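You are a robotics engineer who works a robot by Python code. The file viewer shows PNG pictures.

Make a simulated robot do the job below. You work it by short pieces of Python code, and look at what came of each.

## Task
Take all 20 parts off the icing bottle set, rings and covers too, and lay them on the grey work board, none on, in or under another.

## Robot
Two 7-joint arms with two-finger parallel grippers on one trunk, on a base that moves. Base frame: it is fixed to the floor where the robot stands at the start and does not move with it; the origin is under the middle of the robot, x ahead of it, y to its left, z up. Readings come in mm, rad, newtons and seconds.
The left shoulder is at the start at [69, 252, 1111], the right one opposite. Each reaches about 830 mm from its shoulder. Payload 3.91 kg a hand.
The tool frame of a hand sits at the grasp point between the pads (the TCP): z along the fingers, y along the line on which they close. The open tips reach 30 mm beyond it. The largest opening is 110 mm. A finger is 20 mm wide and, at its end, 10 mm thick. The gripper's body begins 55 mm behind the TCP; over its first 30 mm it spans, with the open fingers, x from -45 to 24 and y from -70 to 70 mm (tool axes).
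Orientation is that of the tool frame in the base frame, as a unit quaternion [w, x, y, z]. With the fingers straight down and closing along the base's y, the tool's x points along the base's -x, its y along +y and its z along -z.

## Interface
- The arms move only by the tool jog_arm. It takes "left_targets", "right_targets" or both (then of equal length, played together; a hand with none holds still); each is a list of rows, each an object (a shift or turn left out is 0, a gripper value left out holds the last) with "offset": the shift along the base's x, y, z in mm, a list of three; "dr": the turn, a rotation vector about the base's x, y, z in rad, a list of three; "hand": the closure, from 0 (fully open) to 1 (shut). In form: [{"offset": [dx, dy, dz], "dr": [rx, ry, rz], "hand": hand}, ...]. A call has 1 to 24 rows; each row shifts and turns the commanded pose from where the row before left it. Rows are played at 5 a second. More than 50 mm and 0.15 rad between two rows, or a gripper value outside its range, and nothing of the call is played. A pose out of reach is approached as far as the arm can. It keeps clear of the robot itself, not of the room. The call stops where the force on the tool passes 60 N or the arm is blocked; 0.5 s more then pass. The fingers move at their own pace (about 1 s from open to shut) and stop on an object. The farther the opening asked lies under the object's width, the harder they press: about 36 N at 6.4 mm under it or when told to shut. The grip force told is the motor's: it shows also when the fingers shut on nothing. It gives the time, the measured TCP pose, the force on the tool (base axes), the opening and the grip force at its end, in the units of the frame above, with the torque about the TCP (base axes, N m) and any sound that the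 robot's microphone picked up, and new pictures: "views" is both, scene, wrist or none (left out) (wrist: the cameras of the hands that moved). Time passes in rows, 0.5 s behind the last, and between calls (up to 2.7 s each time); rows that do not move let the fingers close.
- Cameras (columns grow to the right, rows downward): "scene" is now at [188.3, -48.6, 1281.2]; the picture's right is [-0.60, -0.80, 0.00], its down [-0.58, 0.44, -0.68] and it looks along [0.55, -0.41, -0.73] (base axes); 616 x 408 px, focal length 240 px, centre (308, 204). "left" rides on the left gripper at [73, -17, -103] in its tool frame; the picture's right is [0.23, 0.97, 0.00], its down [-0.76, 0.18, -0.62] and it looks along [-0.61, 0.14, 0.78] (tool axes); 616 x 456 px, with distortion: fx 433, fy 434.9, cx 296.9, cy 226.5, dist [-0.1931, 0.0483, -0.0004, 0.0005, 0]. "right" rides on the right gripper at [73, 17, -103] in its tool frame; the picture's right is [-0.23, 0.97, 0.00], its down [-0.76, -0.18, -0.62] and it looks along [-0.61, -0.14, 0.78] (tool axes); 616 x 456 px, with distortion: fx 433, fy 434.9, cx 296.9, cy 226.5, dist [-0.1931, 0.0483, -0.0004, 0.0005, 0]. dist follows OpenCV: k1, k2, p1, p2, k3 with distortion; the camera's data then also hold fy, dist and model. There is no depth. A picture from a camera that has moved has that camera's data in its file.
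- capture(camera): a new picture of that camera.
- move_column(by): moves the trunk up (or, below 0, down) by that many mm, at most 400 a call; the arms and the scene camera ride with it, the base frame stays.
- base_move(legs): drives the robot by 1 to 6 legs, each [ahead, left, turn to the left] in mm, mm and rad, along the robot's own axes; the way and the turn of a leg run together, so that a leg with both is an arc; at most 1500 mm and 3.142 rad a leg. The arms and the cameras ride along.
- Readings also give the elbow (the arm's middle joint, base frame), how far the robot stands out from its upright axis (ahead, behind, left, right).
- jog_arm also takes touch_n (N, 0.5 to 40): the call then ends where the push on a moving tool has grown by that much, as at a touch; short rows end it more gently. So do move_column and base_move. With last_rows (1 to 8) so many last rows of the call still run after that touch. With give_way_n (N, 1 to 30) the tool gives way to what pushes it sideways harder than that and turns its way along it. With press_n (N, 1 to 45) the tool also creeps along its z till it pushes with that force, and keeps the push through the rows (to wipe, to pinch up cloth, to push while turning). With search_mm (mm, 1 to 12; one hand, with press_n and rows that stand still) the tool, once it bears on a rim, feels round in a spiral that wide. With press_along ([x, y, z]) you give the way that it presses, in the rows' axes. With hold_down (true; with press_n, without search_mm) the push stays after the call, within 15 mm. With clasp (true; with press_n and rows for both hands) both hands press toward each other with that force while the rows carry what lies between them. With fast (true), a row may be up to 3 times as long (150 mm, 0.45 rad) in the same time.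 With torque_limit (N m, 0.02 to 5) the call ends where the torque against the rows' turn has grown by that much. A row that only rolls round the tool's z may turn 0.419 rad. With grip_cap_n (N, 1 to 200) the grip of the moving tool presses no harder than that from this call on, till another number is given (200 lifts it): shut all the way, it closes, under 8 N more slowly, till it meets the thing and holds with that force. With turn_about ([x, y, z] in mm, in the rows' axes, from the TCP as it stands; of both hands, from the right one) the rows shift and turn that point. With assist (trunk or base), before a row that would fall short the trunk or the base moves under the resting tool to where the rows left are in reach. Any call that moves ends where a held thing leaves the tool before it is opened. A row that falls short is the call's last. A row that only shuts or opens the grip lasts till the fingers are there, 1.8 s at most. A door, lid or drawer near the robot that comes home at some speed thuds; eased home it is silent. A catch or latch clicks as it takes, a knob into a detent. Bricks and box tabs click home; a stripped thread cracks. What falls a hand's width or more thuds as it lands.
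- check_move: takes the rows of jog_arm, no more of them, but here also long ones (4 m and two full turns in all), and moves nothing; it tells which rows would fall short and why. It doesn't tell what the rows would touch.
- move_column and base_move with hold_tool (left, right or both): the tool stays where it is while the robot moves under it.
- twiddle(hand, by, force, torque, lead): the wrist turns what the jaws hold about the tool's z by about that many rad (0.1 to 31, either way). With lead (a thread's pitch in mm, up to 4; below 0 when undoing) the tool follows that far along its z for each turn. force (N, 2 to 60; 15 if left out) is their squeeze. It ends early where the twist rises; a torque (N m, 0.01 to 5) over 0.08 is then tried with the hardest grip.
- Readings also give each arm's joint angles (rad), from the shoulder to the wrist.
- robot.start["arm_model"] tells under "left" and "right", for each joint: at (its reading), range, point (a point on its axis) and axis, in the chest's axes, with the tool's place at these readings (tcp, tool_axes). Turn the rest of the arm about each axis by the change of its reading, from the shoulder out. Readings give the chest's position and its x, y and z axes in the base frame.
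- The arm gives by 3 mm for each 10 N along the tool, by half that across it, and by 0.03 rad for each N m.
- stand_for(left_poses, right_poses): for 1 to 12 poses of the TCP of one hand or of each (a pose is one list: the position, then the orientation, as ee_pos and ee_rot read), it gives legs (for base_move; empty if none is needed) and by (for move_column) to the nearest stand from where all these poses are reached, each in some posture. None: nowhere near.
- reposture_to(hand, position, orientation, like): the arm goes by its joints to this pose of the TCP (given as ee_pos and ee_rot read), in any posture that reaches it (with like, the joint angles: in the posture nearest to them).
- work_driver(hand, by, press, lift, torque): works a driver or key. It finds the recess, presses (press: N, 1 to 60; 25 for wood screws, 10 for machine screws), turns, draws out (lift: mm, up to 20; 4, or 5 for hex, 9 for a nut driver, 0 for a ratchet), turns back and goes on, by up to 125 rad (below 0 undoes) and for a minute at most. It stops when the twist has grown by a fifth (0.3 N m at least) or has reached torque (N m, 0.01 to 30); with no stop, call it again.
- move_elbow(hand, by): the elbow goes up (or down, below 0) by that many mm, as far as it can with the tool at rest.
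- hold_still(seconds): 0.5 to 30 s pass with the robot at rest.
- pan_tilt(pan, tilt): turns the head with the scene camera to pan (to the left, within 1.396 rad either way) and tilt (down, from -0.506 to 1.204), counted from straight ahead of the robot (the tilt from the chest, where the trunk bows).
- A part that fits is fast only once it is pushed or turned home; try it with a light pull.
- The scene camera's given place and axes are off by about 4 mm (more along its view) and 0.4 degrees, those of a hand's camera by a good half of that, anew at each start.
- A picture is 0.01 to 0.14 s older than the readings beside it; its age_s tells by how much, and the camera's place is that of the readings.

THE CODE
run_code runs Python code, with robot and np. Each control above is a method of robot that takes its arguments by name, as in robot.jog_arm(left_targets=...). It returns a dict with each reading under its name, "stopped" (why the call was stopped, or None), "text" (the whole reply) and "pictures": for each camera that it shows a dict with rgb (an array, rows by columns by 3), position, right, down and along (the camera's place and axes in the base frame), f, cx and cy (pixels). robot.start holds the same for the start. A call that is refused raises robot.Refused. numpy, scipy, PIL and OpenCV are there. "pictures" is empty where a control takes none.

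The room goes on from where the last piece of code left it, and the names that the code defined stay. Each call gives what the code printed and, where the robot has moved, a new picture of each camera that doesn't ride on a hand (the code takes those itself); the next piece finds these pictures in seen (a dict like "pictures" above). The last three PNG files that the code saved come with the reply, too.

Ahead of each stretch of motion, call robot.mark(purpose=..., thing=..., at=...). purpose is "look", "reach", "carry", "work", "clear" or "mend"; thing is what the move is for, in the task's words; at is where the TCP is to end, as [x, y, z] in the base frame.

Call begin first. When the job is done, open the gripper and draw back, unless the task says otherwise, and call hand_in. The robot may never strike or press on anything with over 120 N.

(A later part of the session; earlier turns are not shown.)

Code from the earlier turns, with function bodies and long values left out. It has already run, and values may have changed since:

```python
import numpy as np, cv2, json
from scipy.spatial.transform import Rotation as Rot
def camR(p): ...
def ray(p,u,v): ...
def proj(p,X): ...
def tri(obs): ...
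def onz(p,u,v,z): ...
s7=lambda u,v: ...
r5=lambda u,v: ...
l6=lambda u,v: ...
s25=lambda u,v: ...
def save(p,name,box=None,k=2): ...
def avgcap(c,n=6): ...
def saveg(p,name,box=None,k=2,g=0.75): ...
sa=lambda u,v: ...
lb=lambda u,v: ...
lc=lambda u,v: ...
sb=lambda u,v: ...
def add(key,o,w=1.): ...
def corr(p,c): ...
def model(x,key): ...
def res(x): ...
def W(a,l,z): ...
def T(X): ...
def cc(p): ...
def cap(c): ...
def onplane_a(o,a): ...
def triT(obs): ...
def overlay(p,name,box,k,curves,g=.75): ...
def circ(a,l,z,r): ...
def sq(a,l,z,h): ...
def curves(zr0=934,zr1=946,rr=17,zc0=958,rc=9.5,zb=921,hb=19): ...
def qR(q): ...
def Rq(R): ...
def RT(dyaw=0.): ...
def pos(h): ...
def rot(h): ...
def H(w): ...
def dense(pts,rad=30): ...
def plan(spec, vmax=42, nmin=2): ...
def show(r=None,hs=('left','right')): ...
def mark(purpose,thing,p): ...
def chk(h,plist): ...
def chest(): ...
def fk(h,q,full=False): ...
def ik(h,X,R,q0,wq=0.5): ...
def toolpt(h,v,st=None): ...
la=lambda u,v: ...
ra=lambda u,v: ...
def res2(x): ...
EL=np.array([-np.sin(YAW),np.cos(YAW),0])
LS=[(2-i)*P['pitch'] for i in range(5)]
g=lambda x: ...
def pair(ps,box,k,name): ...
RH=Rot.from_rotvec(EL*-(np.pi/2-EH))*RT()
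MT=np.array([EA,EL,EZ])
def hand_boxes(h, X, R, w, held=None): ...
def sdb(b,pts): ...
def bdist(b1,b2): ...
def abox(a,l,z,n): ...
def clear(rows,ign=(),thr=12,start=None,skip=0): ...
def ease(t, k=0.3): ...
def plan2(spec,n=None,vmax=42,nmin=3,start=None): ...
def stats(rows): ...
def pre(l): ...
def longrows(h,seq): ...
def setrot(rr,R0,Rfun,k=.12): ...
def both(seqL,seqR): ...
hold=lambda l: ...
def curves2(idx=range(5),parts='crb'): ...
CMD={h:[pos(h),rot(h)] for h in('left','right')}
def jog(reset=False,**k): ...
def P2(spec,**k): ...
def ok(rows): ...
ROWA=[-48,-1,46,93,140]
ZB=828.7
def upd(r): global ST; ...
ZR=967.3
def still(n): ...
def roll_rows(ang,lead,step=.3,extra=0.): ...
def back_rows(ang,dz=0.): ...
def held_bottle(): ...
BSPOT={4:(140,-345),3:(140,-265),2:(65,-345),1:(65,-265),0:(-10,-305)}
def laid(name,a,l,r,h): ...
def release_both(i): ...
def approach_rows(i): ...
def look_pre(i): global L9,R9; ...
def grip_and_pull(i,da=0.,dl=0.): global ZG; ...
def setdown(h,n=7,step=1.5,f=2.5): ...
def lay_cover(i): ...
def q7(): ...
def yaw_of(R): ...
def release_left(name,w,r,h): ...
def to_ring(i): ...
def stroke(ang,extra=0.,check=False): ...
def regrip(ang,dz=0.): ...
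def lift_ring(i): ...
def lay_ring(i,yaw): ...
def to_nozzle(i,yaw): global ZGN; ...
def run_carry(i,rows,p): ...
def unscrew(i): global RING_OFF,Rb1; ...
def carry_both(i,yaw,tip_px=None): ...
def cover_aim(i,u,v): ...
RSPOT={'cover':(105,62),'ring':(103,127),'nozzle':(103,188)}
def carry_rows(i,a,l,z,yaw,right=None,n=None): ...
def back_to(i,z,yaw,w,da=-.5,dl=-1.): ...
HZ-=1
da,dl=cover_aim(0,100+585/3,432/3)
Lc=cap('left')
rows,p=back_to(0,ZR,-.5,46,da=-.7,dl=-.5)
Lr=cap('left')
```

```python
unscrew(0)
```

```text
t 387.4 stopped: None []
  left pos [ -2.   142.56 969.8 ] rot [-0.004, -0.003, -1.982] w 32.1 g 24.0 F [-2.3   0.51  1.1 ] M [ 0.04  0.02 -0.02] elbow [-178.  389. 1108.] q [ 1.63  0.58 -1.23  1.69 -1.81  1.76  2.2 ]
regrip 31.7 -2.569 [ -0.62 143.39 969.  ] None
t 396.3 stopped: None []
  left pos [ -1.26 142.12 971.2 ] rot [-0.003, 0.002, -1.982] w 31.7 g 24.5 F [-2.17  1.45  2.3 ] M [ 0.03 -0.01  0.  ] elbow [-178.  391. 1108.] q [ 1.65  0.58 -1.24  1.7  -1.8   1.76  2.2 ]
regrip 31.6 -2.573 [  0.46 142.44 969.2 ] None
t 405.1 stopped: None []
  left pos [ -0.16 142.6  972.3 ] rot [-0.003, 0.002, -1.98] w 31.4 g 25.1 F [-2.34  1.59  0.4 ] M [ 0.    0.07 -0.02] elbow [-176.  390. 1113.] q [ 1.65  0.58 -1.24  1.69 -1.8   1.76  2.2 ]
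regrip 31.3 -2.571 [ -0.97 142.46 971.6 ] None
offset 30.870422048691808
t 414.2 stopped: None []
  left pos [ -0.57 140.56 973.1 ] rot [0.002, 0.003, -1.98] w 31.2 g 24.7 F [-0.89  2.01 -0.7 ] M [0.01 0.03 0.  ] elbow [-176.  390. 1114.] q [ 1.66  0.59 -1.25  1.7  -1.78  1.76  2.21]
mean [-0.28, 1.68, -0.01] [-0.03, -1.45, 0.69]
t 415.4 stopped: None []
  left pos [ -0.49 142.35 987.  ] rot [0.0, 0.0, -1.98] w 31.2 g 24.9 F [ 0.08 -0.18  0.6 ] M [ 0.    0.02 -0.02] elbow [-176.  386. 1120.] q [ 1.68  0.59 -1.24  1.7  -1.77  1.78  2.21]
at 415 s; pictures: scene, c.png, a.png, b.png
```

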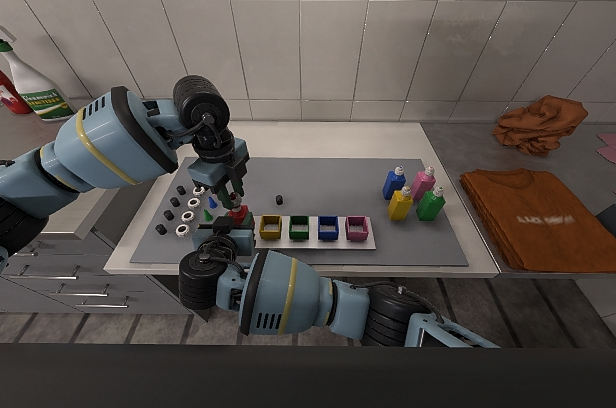

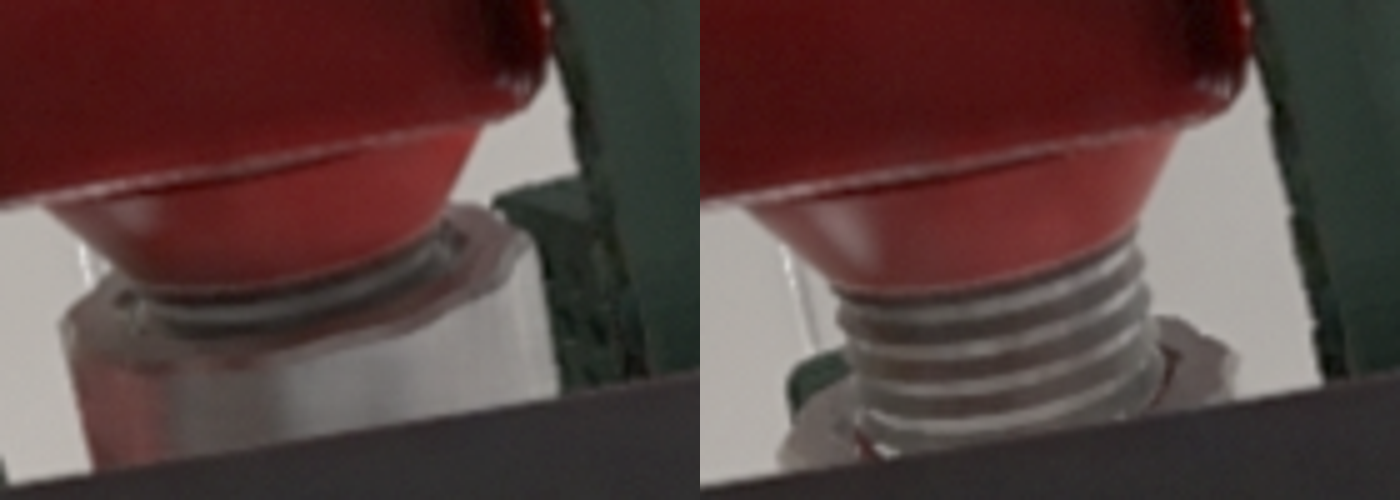

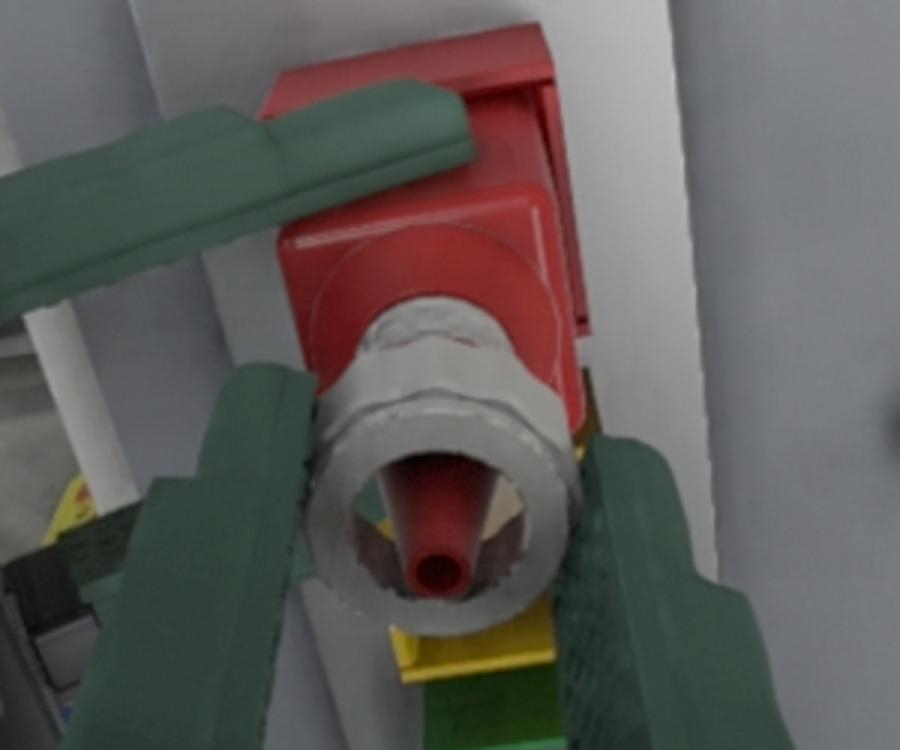

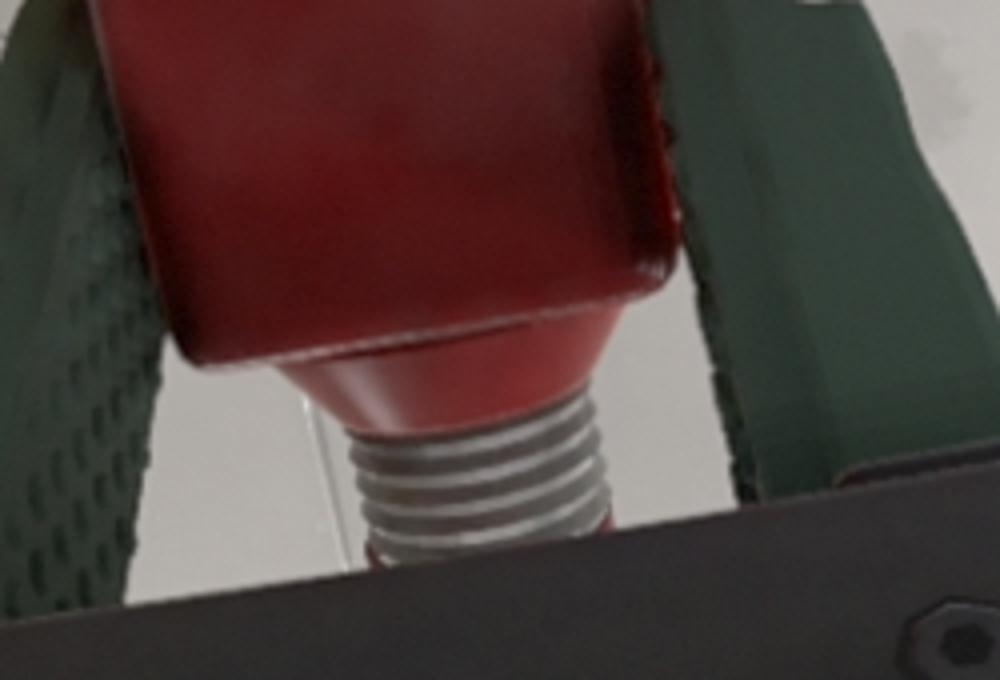

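```python
RING_OFF=31.6
ROWA[0],LRING=RSPOT['ring']
lay_ring(0,np.pi)
La=cap('left')
to_nozzle(0,np.pi)
overlay(La,'a.png',(0,0,616,456),2,[]); overlay(cap('left'),'b.png',(150,0,450,280),3,[])
```

```text
left_targets 15 step 30.2 turn 0.129
t 420.5 stopped: stopped in row 6 (left hand): the force on the tool changed by as much as was asked; the commanded pose now lies on the row's line, as far along as the tool got []
  left pos [103.27 127.56 859.5 ] rot [0.007, -0.005, 3.141] w 31.2 g 24.8 F [-0.58  0.07  0.5 ] M [-0.02  0.02  0.01] elbow [-147.  302. 1099.] q [ 1.67  0.31 -1.5   1.01 -1.78  1.43  0.71]
left_targets 13 step 36.1 turn 0.006
t 423.9 stopped: None []
  left pos [ -1.9  144.57 976.7 ] rot [-0.008, 0.008, 3.141] w 34.0 g 0.1 F [-0.7  -0.64  0.3 ] M [0.   0.02 0.01] elbow [-175.  397. 1143.] q [ 1.78  0.62 -1.41  1.71 -1.7   1.65  1.07]
at 424 s; pictures: scene, a.png, b.png
```

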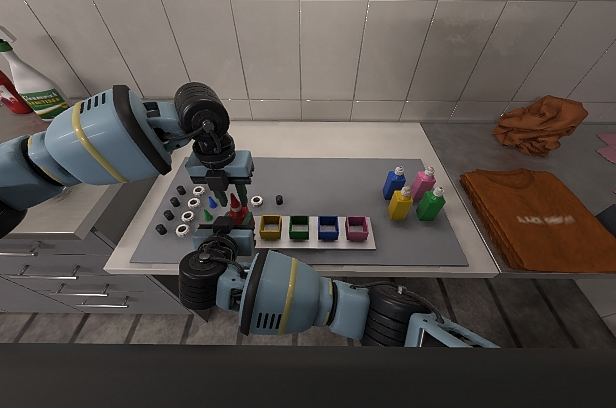

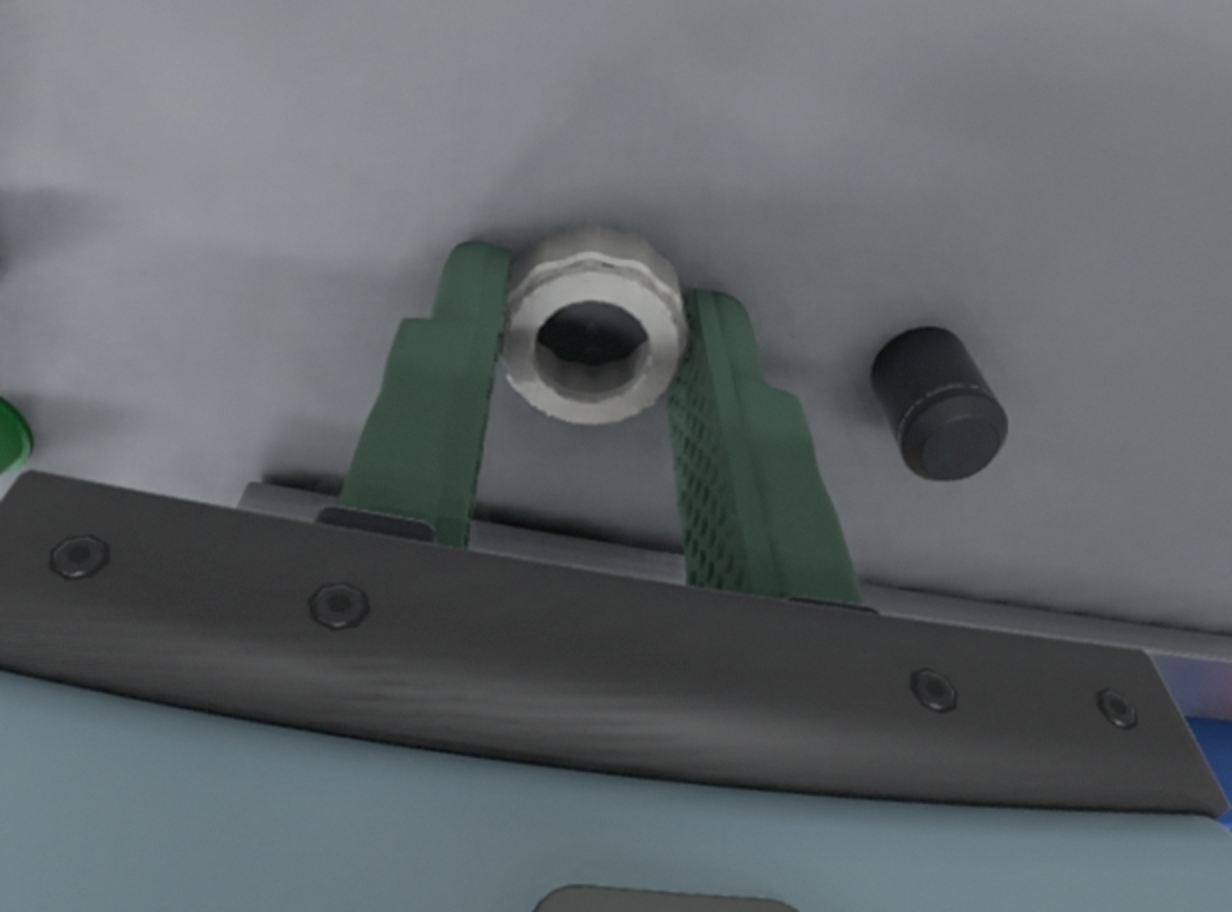

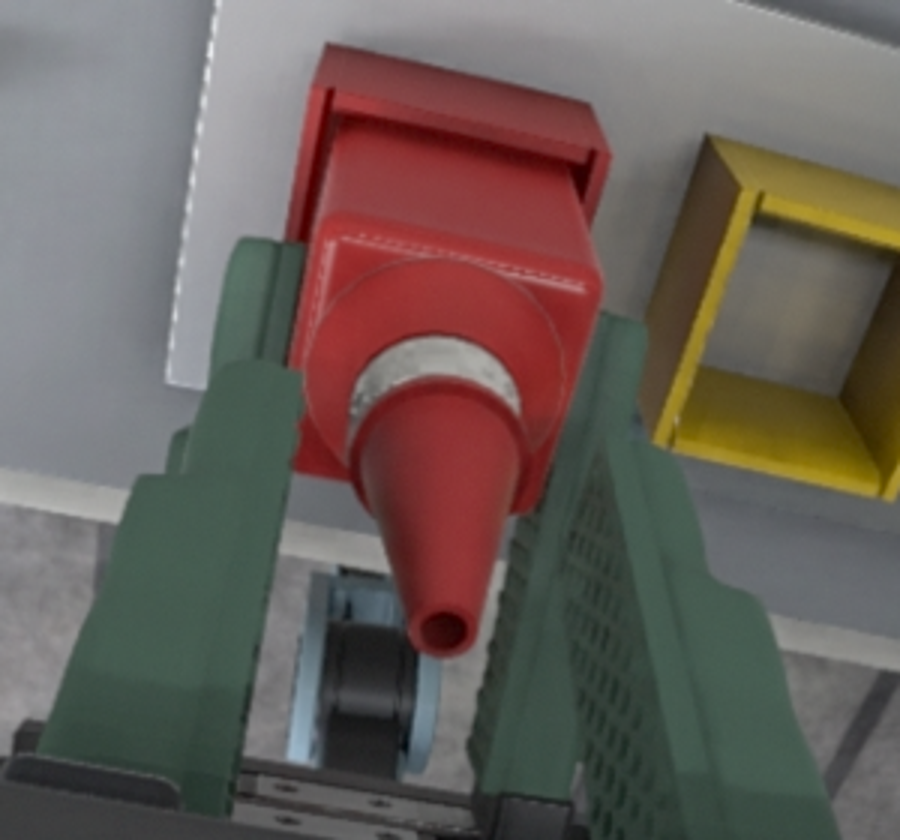

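```python
ROWA[0],LNOZ=RSPOT['nozzle']
rows,p=carry_both(0,np.pi)
print(ok(rows))
overlay(cap('left'),'a.png',(150,0,450,280),3,[])
```

```text
t 425.5 stopped: None []
  left pos [ -1.91 144.34 976.7 ] rot [-0.008, 0.008, 3.139] w 17.2 g 9.9 F [-1.49  0.65  0.  ] M [-0.04  0.02  0.02] elbow [-175.  397. 1143.] q [ 1.78  0.62 -1.41  1.71 -1.7   1.65  1.07]
  right pos [-20.88 144.7  910.8 ] rot [0.0, -1.135, -0.001] w 39.6 g 21.5 F [ 0.29 -0.42 -0.8 ] M [-0.   -0.02 -0.02] elbow [-244. -160.  958.] q [ 1.1  -0.27 -1.36  1.38 -0.46 -1.55  1.35]
left_targets 24 step 23.6 turn 0.0
right_targets 24 step 44.6 turn 0.0
   near ('L-R', 'held', 'held') (5.0, 7)
   near ('L-R', 'tip', 'held') (8.0, 7)
bottle height when it first moves aside [[ -0.   -0.1  52.5]
 [ -0.3 -15.9  73.6]]
True
at 426 s; pictures: scene, a.png
```

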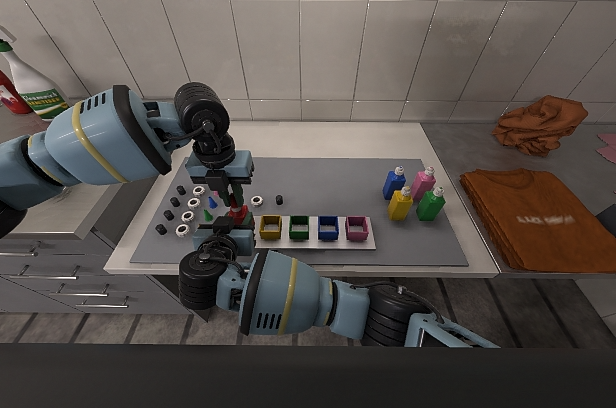

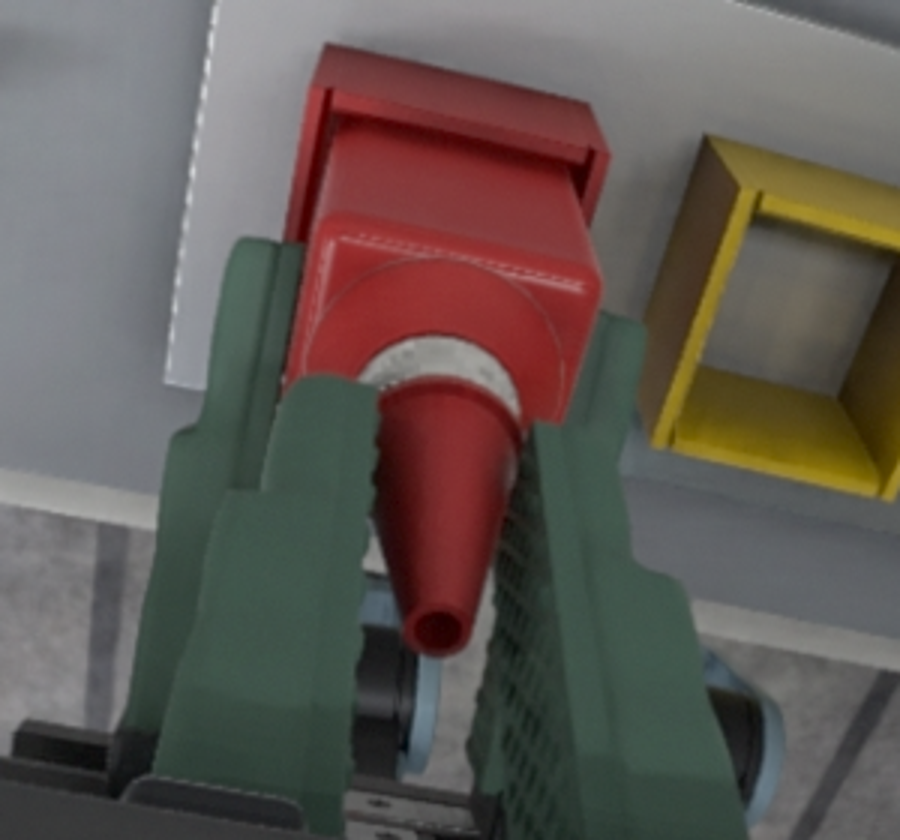

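```python
cl=T(CMD['left'][0]); cr=T(CMD['right'][0]); zn=pos('left')[2]-115.3; ta,bl,zb=p
rows=P2({'left':dict(pts=[(cl[0],cl[1],1020),(ROWA[0],LNOZ,1015),(ROWA[0],LNOZ,zn+4)],rad=[18,55],R=RT(np.pi),tspan=(0,.6)),
         'right':dict(pts=[(cr[0],cr[1],cr[2]+75),(ta,bl,cr[2]+65),(ta,bl,zb+4.5)],rad=[25,55],R=RH,tspan=(.2,1))},n=24)
stats(rows); clear(rows,thr=18,ign=('plate','table','socket red'),skip=3)
print(np.cumsum([MT@np.array(r['offset']) for r in rows['left_targets']],0)[:8].round(1))
print(np.cumsum([MT@np.array(r['offset']) for r in rows['right_targets']],0)[5:11].round(1))
```

```text
left_targets 24 step 29.7 turn 0.0
right_targets 24 step 46.4 turn 0.0
[[  0.    0.    3.3]
 [  0.   -0.   13. ]
 [  0.3   0.1  28.7]
 [ 13.2   5.6  41.7]
 [ 36.3  15.4  40.8]
 [ 62.3  26.4  39. ]
 [ 87.6  37.1  28.1]
 [101.8  43.2   2.7]]
[[  0.    0.    5.5]
 [  0.    0.   18.2]
 [  0.   -0.   38. ]
 [ -0.1  -2.9  64. ]
 [ -0.7 -31.3  74.3]
 [ -1.4 -68.5  73.5]]
at 426 s; pictures: none, as the robot has not moved
```

```python
run_carry(0,rows,p)
```

```text
t 430.7 stopped: None []
  left pos [103.13 187.2  865.1 ] rot [-0.008, 0.008, 3.139] w 17.1 g 10.2 F [-0.42 -0.29  0.2 ] M [ 0.    0.   -0.02] elbow [-157.  344. 1103.] q [ 1.66  0.45 -1.45  1.09 -1.8   1.44  0.64]
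  right pos [ -30.91 -304.01  902.8 ] rot [0.0, -1.135, -0.001] w 39.6 g 21.7 F [-0.52 -0.56 -1.6 ] M [-0.01  0.04 -0.02] elbow [-378. -557. 1025.] q [ 0.73  1.07 -0.94  2.26 -0.23 -1.06  1.4 ]
t 432.4 stopped: stopped in row 6 (left hand): the force on the tool changed by as much as was asked; the commanded pose now lies on the row's line, as far along as the tool got []
  left pos [102.5  187.14 861.6 ] rot [-0.008, 0.008, 3.139] w 17.1 g 9.8 F [0.01 0.22 0.6 ] M [0.   0.02 0.  ] elbow [-159.  348. 1101.] q [ 1.65  0.45 -1.46  1.08 -1.8   1.43  0.64]
t 434.0 stopped: stopped in row 5 (right hand): the force on the tool changed by as much as was asked; the commanded pose now lies on the row's line, as far along as the tool got []
  right pos [ -30.33 -306.06  898.8 ] rot [0.001, -1.138, 0.0] w 39.6 g 21.5 F [-0.24  0.55 -0.3 ] M [-0.05 -0.02 -0.01] elbow [-380. -554. 1021.] q [ 0.72  1.07 -0.94  2.25 -0.24 -1.05  1.4 ]
at 434 s; pictures: scene, a.png, b.png
```

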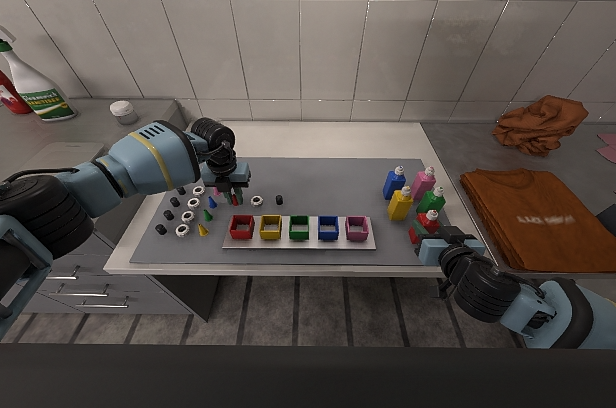

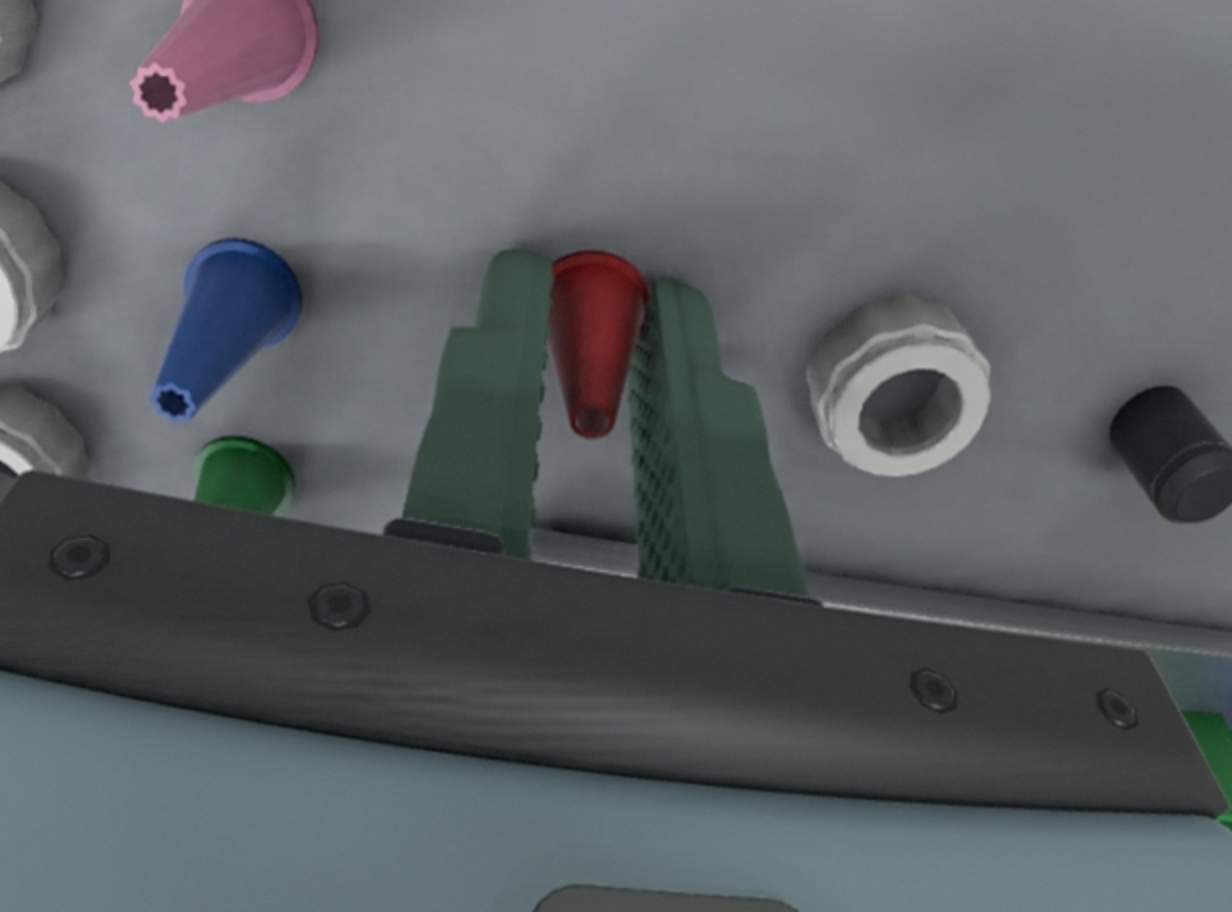

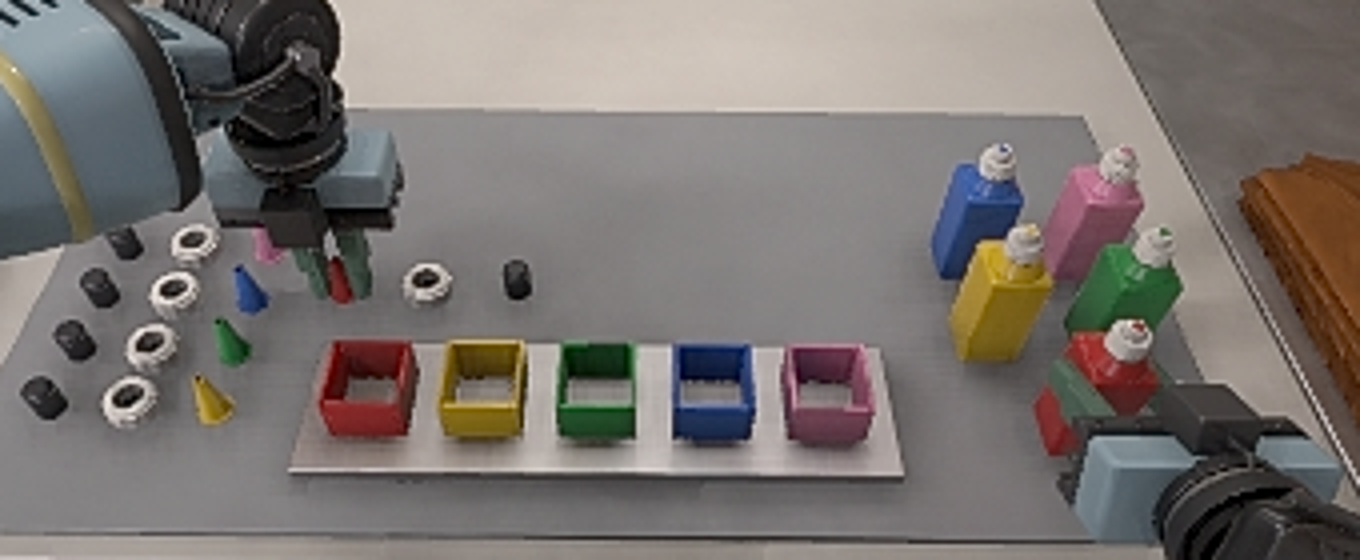

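```python
release_both(0)
cl=T(CMD['left'][0]); cr=T(CMD['right'][0])
RF=Rot.from_rotvec(EL*-.55)*RT()
rows=P2({'left':dict(pts=[(cl[0],cl[1],1000),(40,200,1110)],rad=[60],R=None,w=110,wat=.5),
         'right':dict(pts=[(cr[0]-62,cr[1],cr[2]+28),(-90,-340,1090)],rad=[22],rots=[(RF,.45,1)],w=110,wat=.55)},vmax=36,nmin=14)
stats(rows); clear(rows,thr=16,skip=4)
if ok(rows):
    mark('clear','laid parts of the icing bottle set',(40,200,1110))
    jog(**rows); show()
    SF=avgcap('scene',4)
    overlay(SF,'a.png',(125,140,485,280),4,[(sq(0,l,874.5,24),(0,255,0)) for l in LS]); overlay(cap('left'),'b.png',(0,0,616,456),2,[]); overlay(SF,'c.png',(0,0,616,408),2.5,[])
```

```text
left_targets 14 step 29.2 turn 0.0
right_targets 14 step 25.6 turn 0.098
right hand would fall short: row 6, 7, 8, 9, 10, 11, 12, 13 (row 6: joint 4 at its end (1 is at the shoulder); short by 10.0 mm and 0.0 rad; another posture of the arm reaches the last pose; with assist the robot looks for a place from which the rows are in reach)
at 435 s; pictures: scene
```

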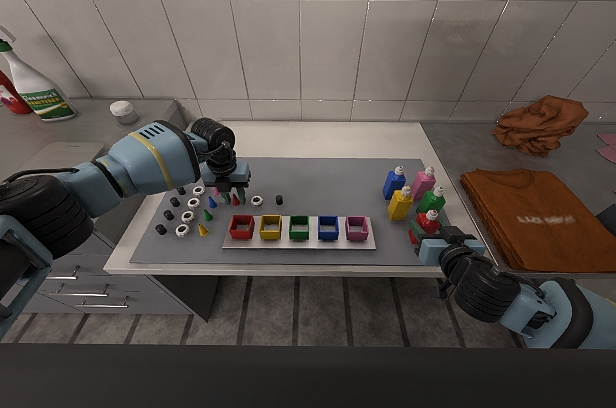

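```python
RF=Rot.from_rotvec(EL*-.4)*RT()
rows=P2({'left':dict(pts=[(cl[0],cl[1],1000),(40,200,1110)],rad=[60],R=None,w=110,wat=.5),
         'right':dict(pts=[(cr[0]-32,cr[1],cr[2]+60),(-60,-335,1100)],rad=[30],rots=[(RF,.35,1)],w=110,wat=.6)},vmax=36,nmin=14)
stats(rows); clear(rows,thr=16,skip=3)
if ok(rows):
    mark('clear','laid parts of the icing bottle set',(40,200,1110))
    jog(**rows); show()
    SF=avgcap('scene',4)
    overlay(SF,'a.png',(125,140,485,280),4,[(sq(0,l,874.5,24),(0,255,0)) for l in LS]); overlay(cap('left'),'b.png',(0,0,616,456),2,[]); overlay(SF,'c.png',(0,0,616,408),2.5,[])
```

```text
left_targets 14 step 29.2 turn 0.0
right_targets 14 step 23.4 turn 0.109
   near ('right', 'tip', 'laid bottle red') (5.2, 5)
   near ('right', 'finger', 'laid bottle red') (6.6, 3)
   near ('left', 'tip', 'laid nozzle red') (7.5, 3)
right hand would fall short: row 7 (row 7: joint 4 at its end (1 is at the shoulder); short by 9.0 mm and 0.035 rad; another posture of the arm reaches the last pose; with assist the robot looks for a place from which the rows are in reach)
at 435 s; pictures: scene
```

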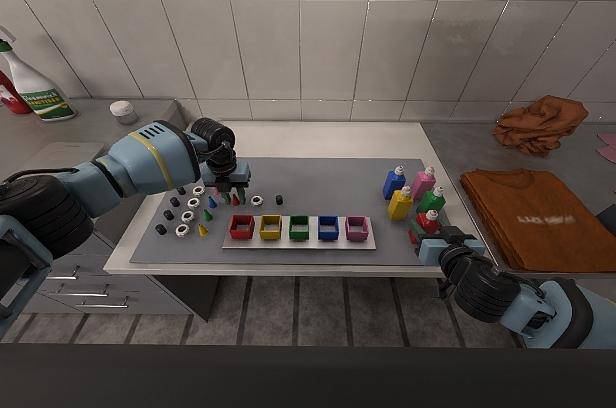

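```python
rows=P2({'left':dict(pts=[(cl[0],cl[1],1000),(40,200,1110)],rad=[60],R=None,w=110,wat=.5),
         'right':dict(pts=[(cr[0]-12,cr[1],cr[2]+85),(-30,-335,1105)],rad=[30],rots=[(RF,.35,1)],w=110,wat=.6)},vmax=36,nmin=14)
stats(rows); clear(rows,thr=16,skip=3)
if ok(rows):
    mark('clear','laid parts of the icing bottle set',(40,200,1110))
    jog(**rows); show()
    SF=avgcap('scene',4)
    overlay(SF,'a.png',(125,140,485,280),4,[(sq(0,l,874.5,24),(0,255,0)) for l in LS]); overlay(cap('left'),'b.png',(0,0,616,456),2,[]); overlay(SF,'c.png',(0,0,616,408),2.5,[])
```

```text
left_targets 14 step 29.2 turn 0.0
right_targets 14 step 23.4 turn 0.109
   near ('right', 'tip', 'laid bottle red') (6.0, 5)
   near ('right', 'finger', 'laid bottle red') (6.5, 3)
   near ('left', 'tip', 'laid nozzle red') (7.5, 3)
t 437.8 stopped: None []
  left pos [  39.65  199.69 1110.3 ] rot [-0.011, 0.004, 3.141] w 110.1 g 0.1 F [ 0.28 -0.64  0.  ] M [-0.02  0.01 -0.01] elbow [-180.  407. 1228.] q [ 2.09  0.65 -1.44  1.49 -1.48  1.78  0.85]
  right pos [ -31.17 -334.31 1104.3 ] rot [0.002, -0.397, 0.001] w 110.0 g 0.2 F [ 0.11  0.49 -0.3 ] M [-0.04  0.02 -0.01] elbow [-270. -544. 1131.] q [ 1.56  1.02 -0.78  2.1   1.28 -1.83  0.89]
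at 438 s; pictures: scene, a.png, b.png, c.png
```

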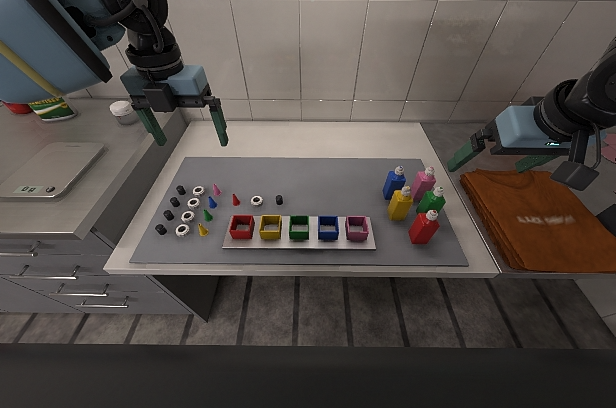

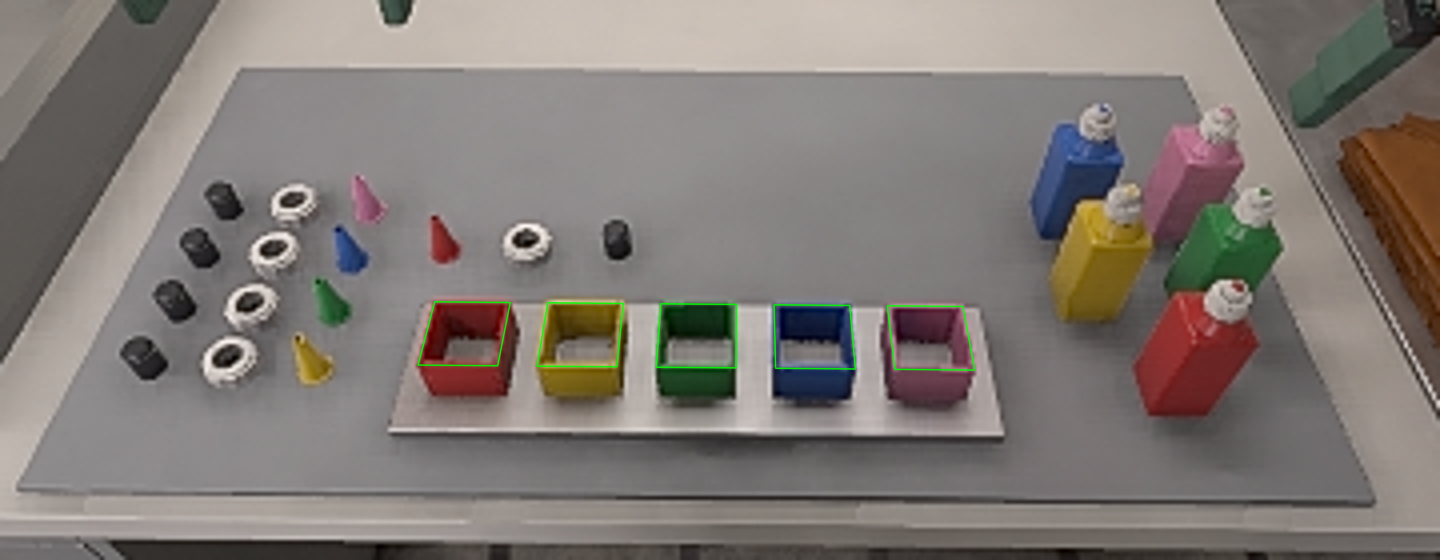

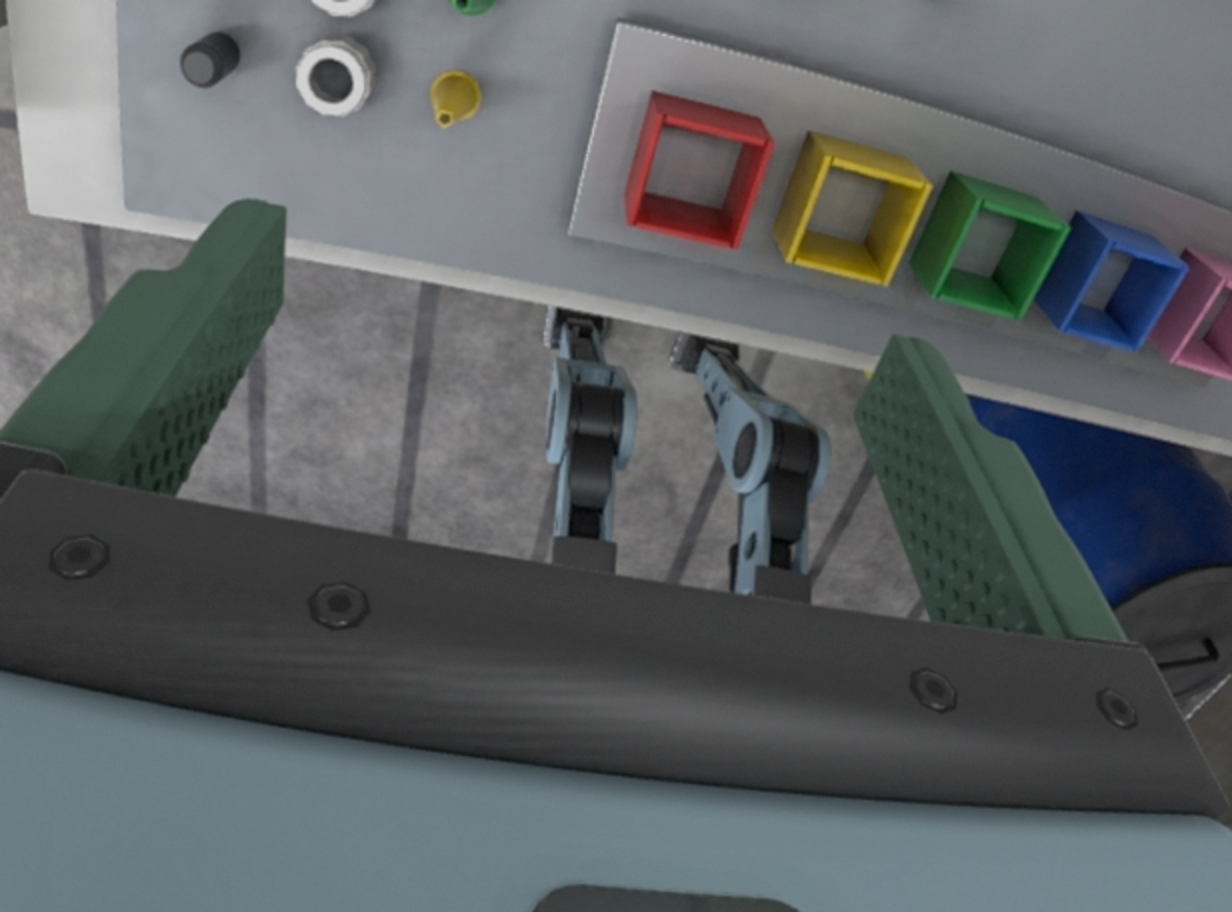

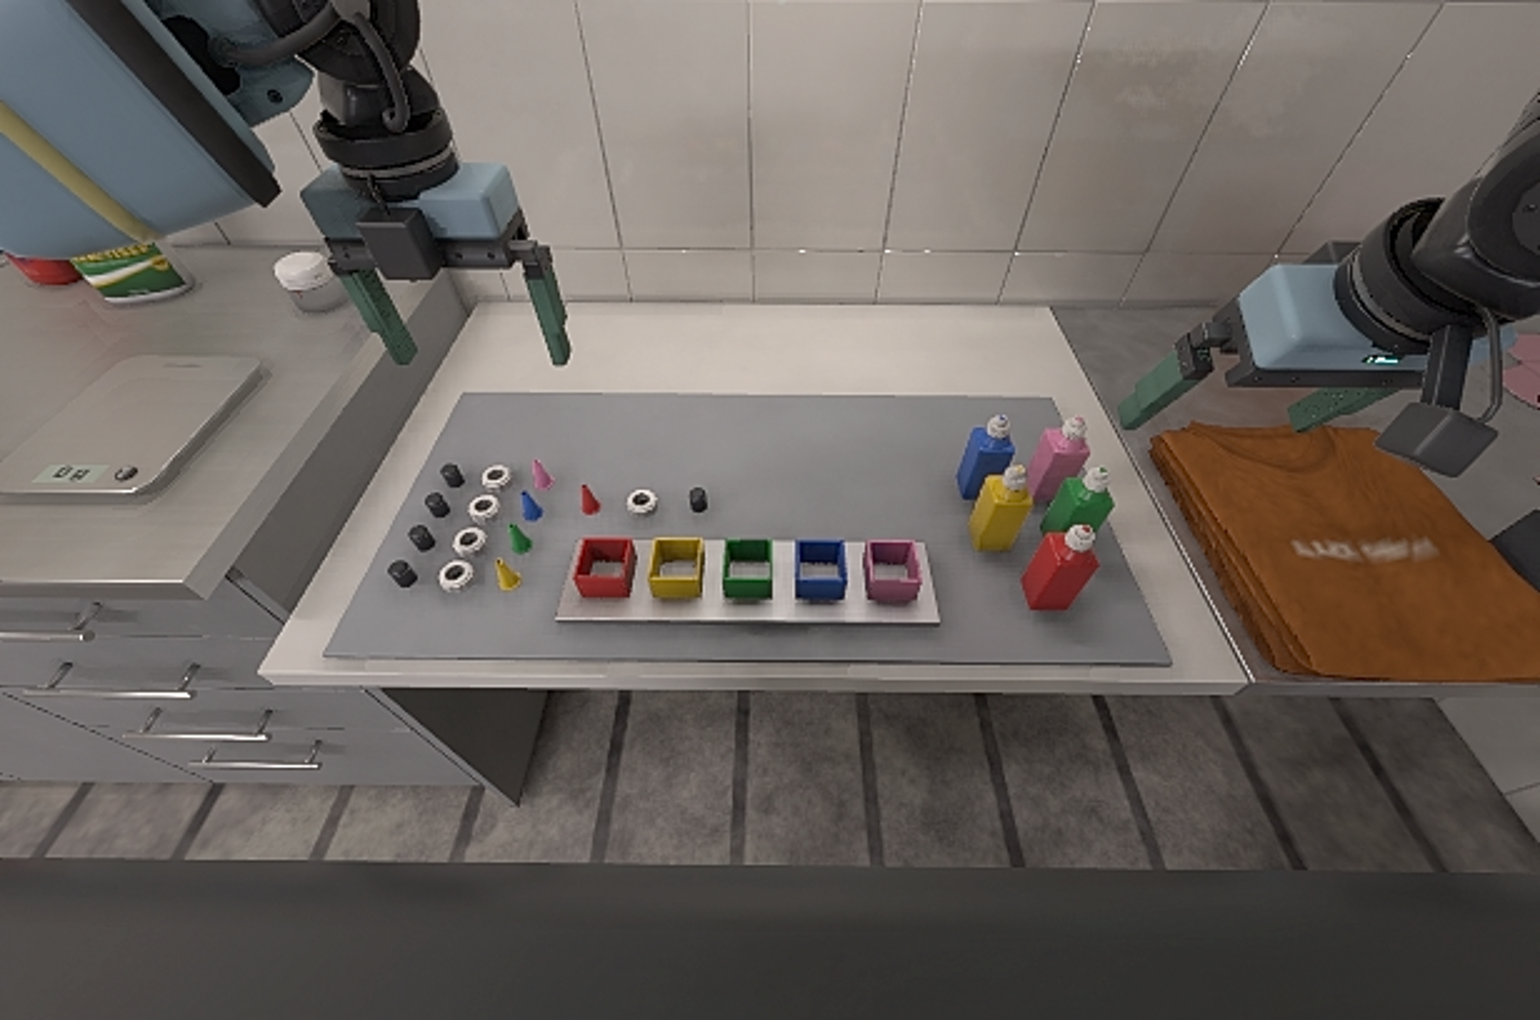

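```python
RFp=avgcap('right',3)
cv=[(sq(a,l,ZB+80,20),(255,255,255)) for a,l in BSPOT.values()]
overlay(RFp,'a.png',(0,0,616,456),2,cv)
overlay(SF,'b.png',(370,155,470,270),8,[(sq(a,l,ZB,20),(255,255,255)) for a,l in BSPOT.values()])
```

```text
at 438 s; pictures: a.png, b.png
```

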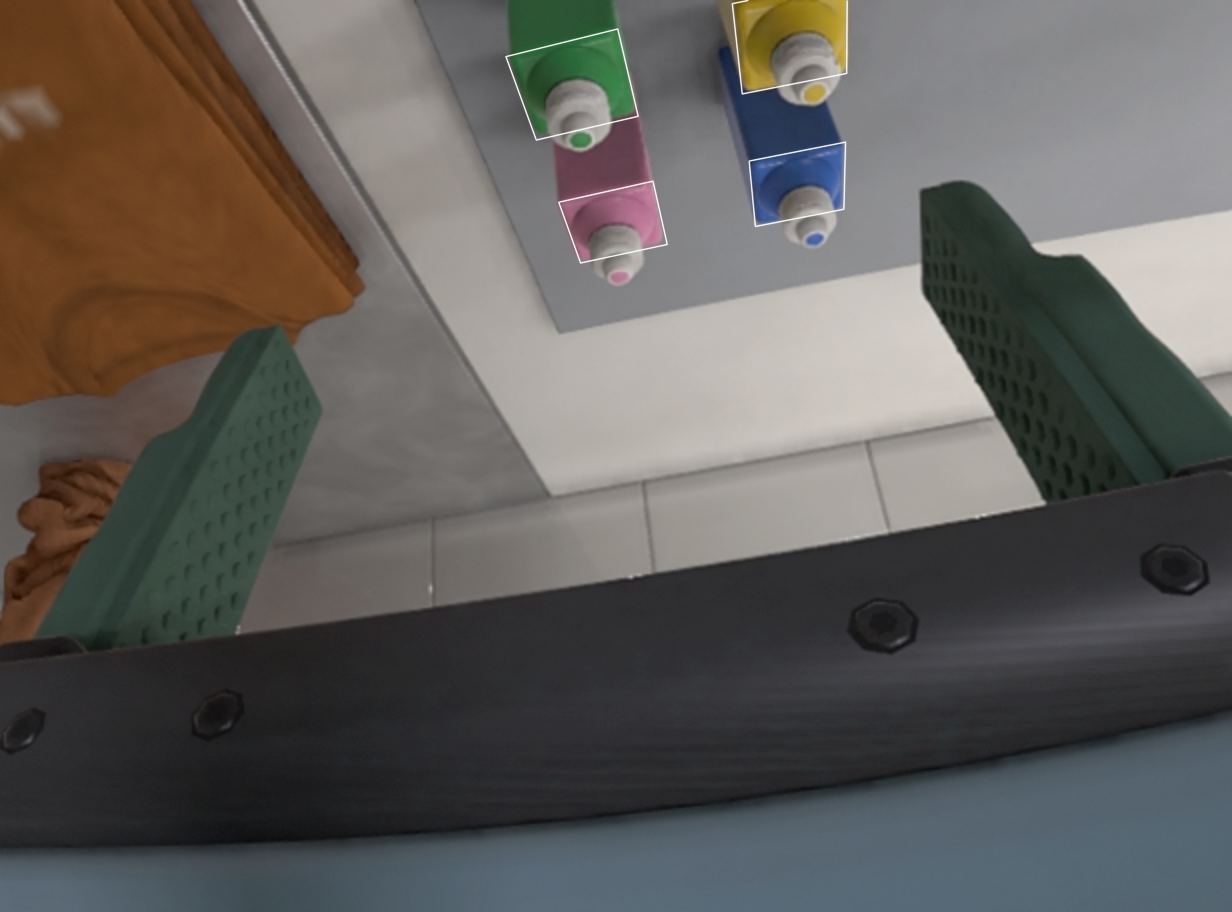

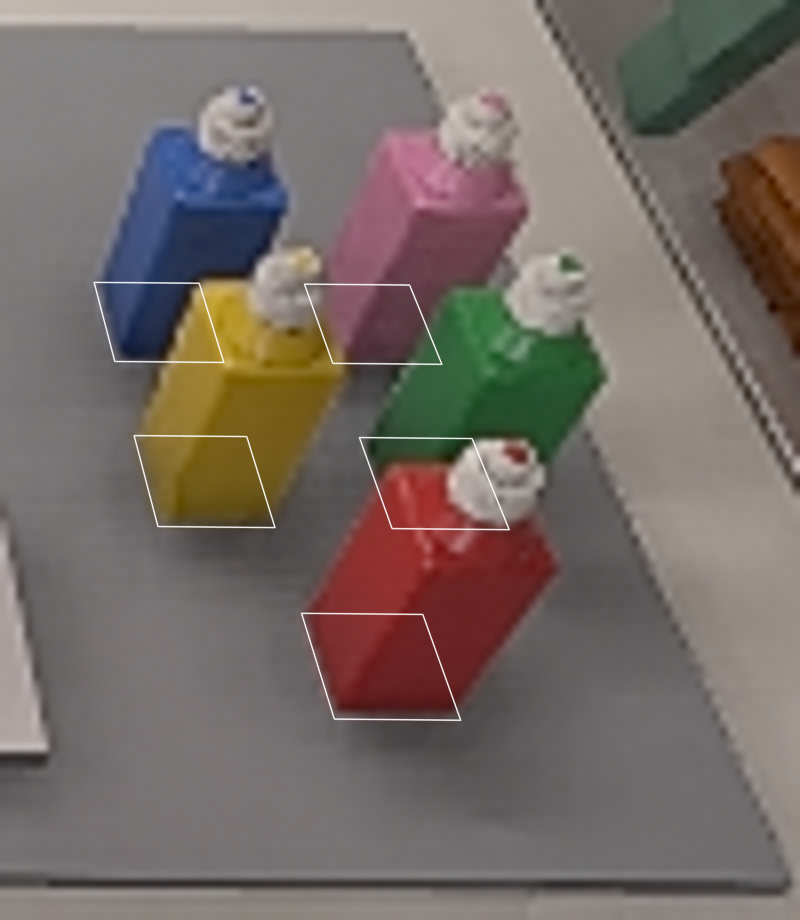

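Request:
hand_in()

```text
Handed in.
```

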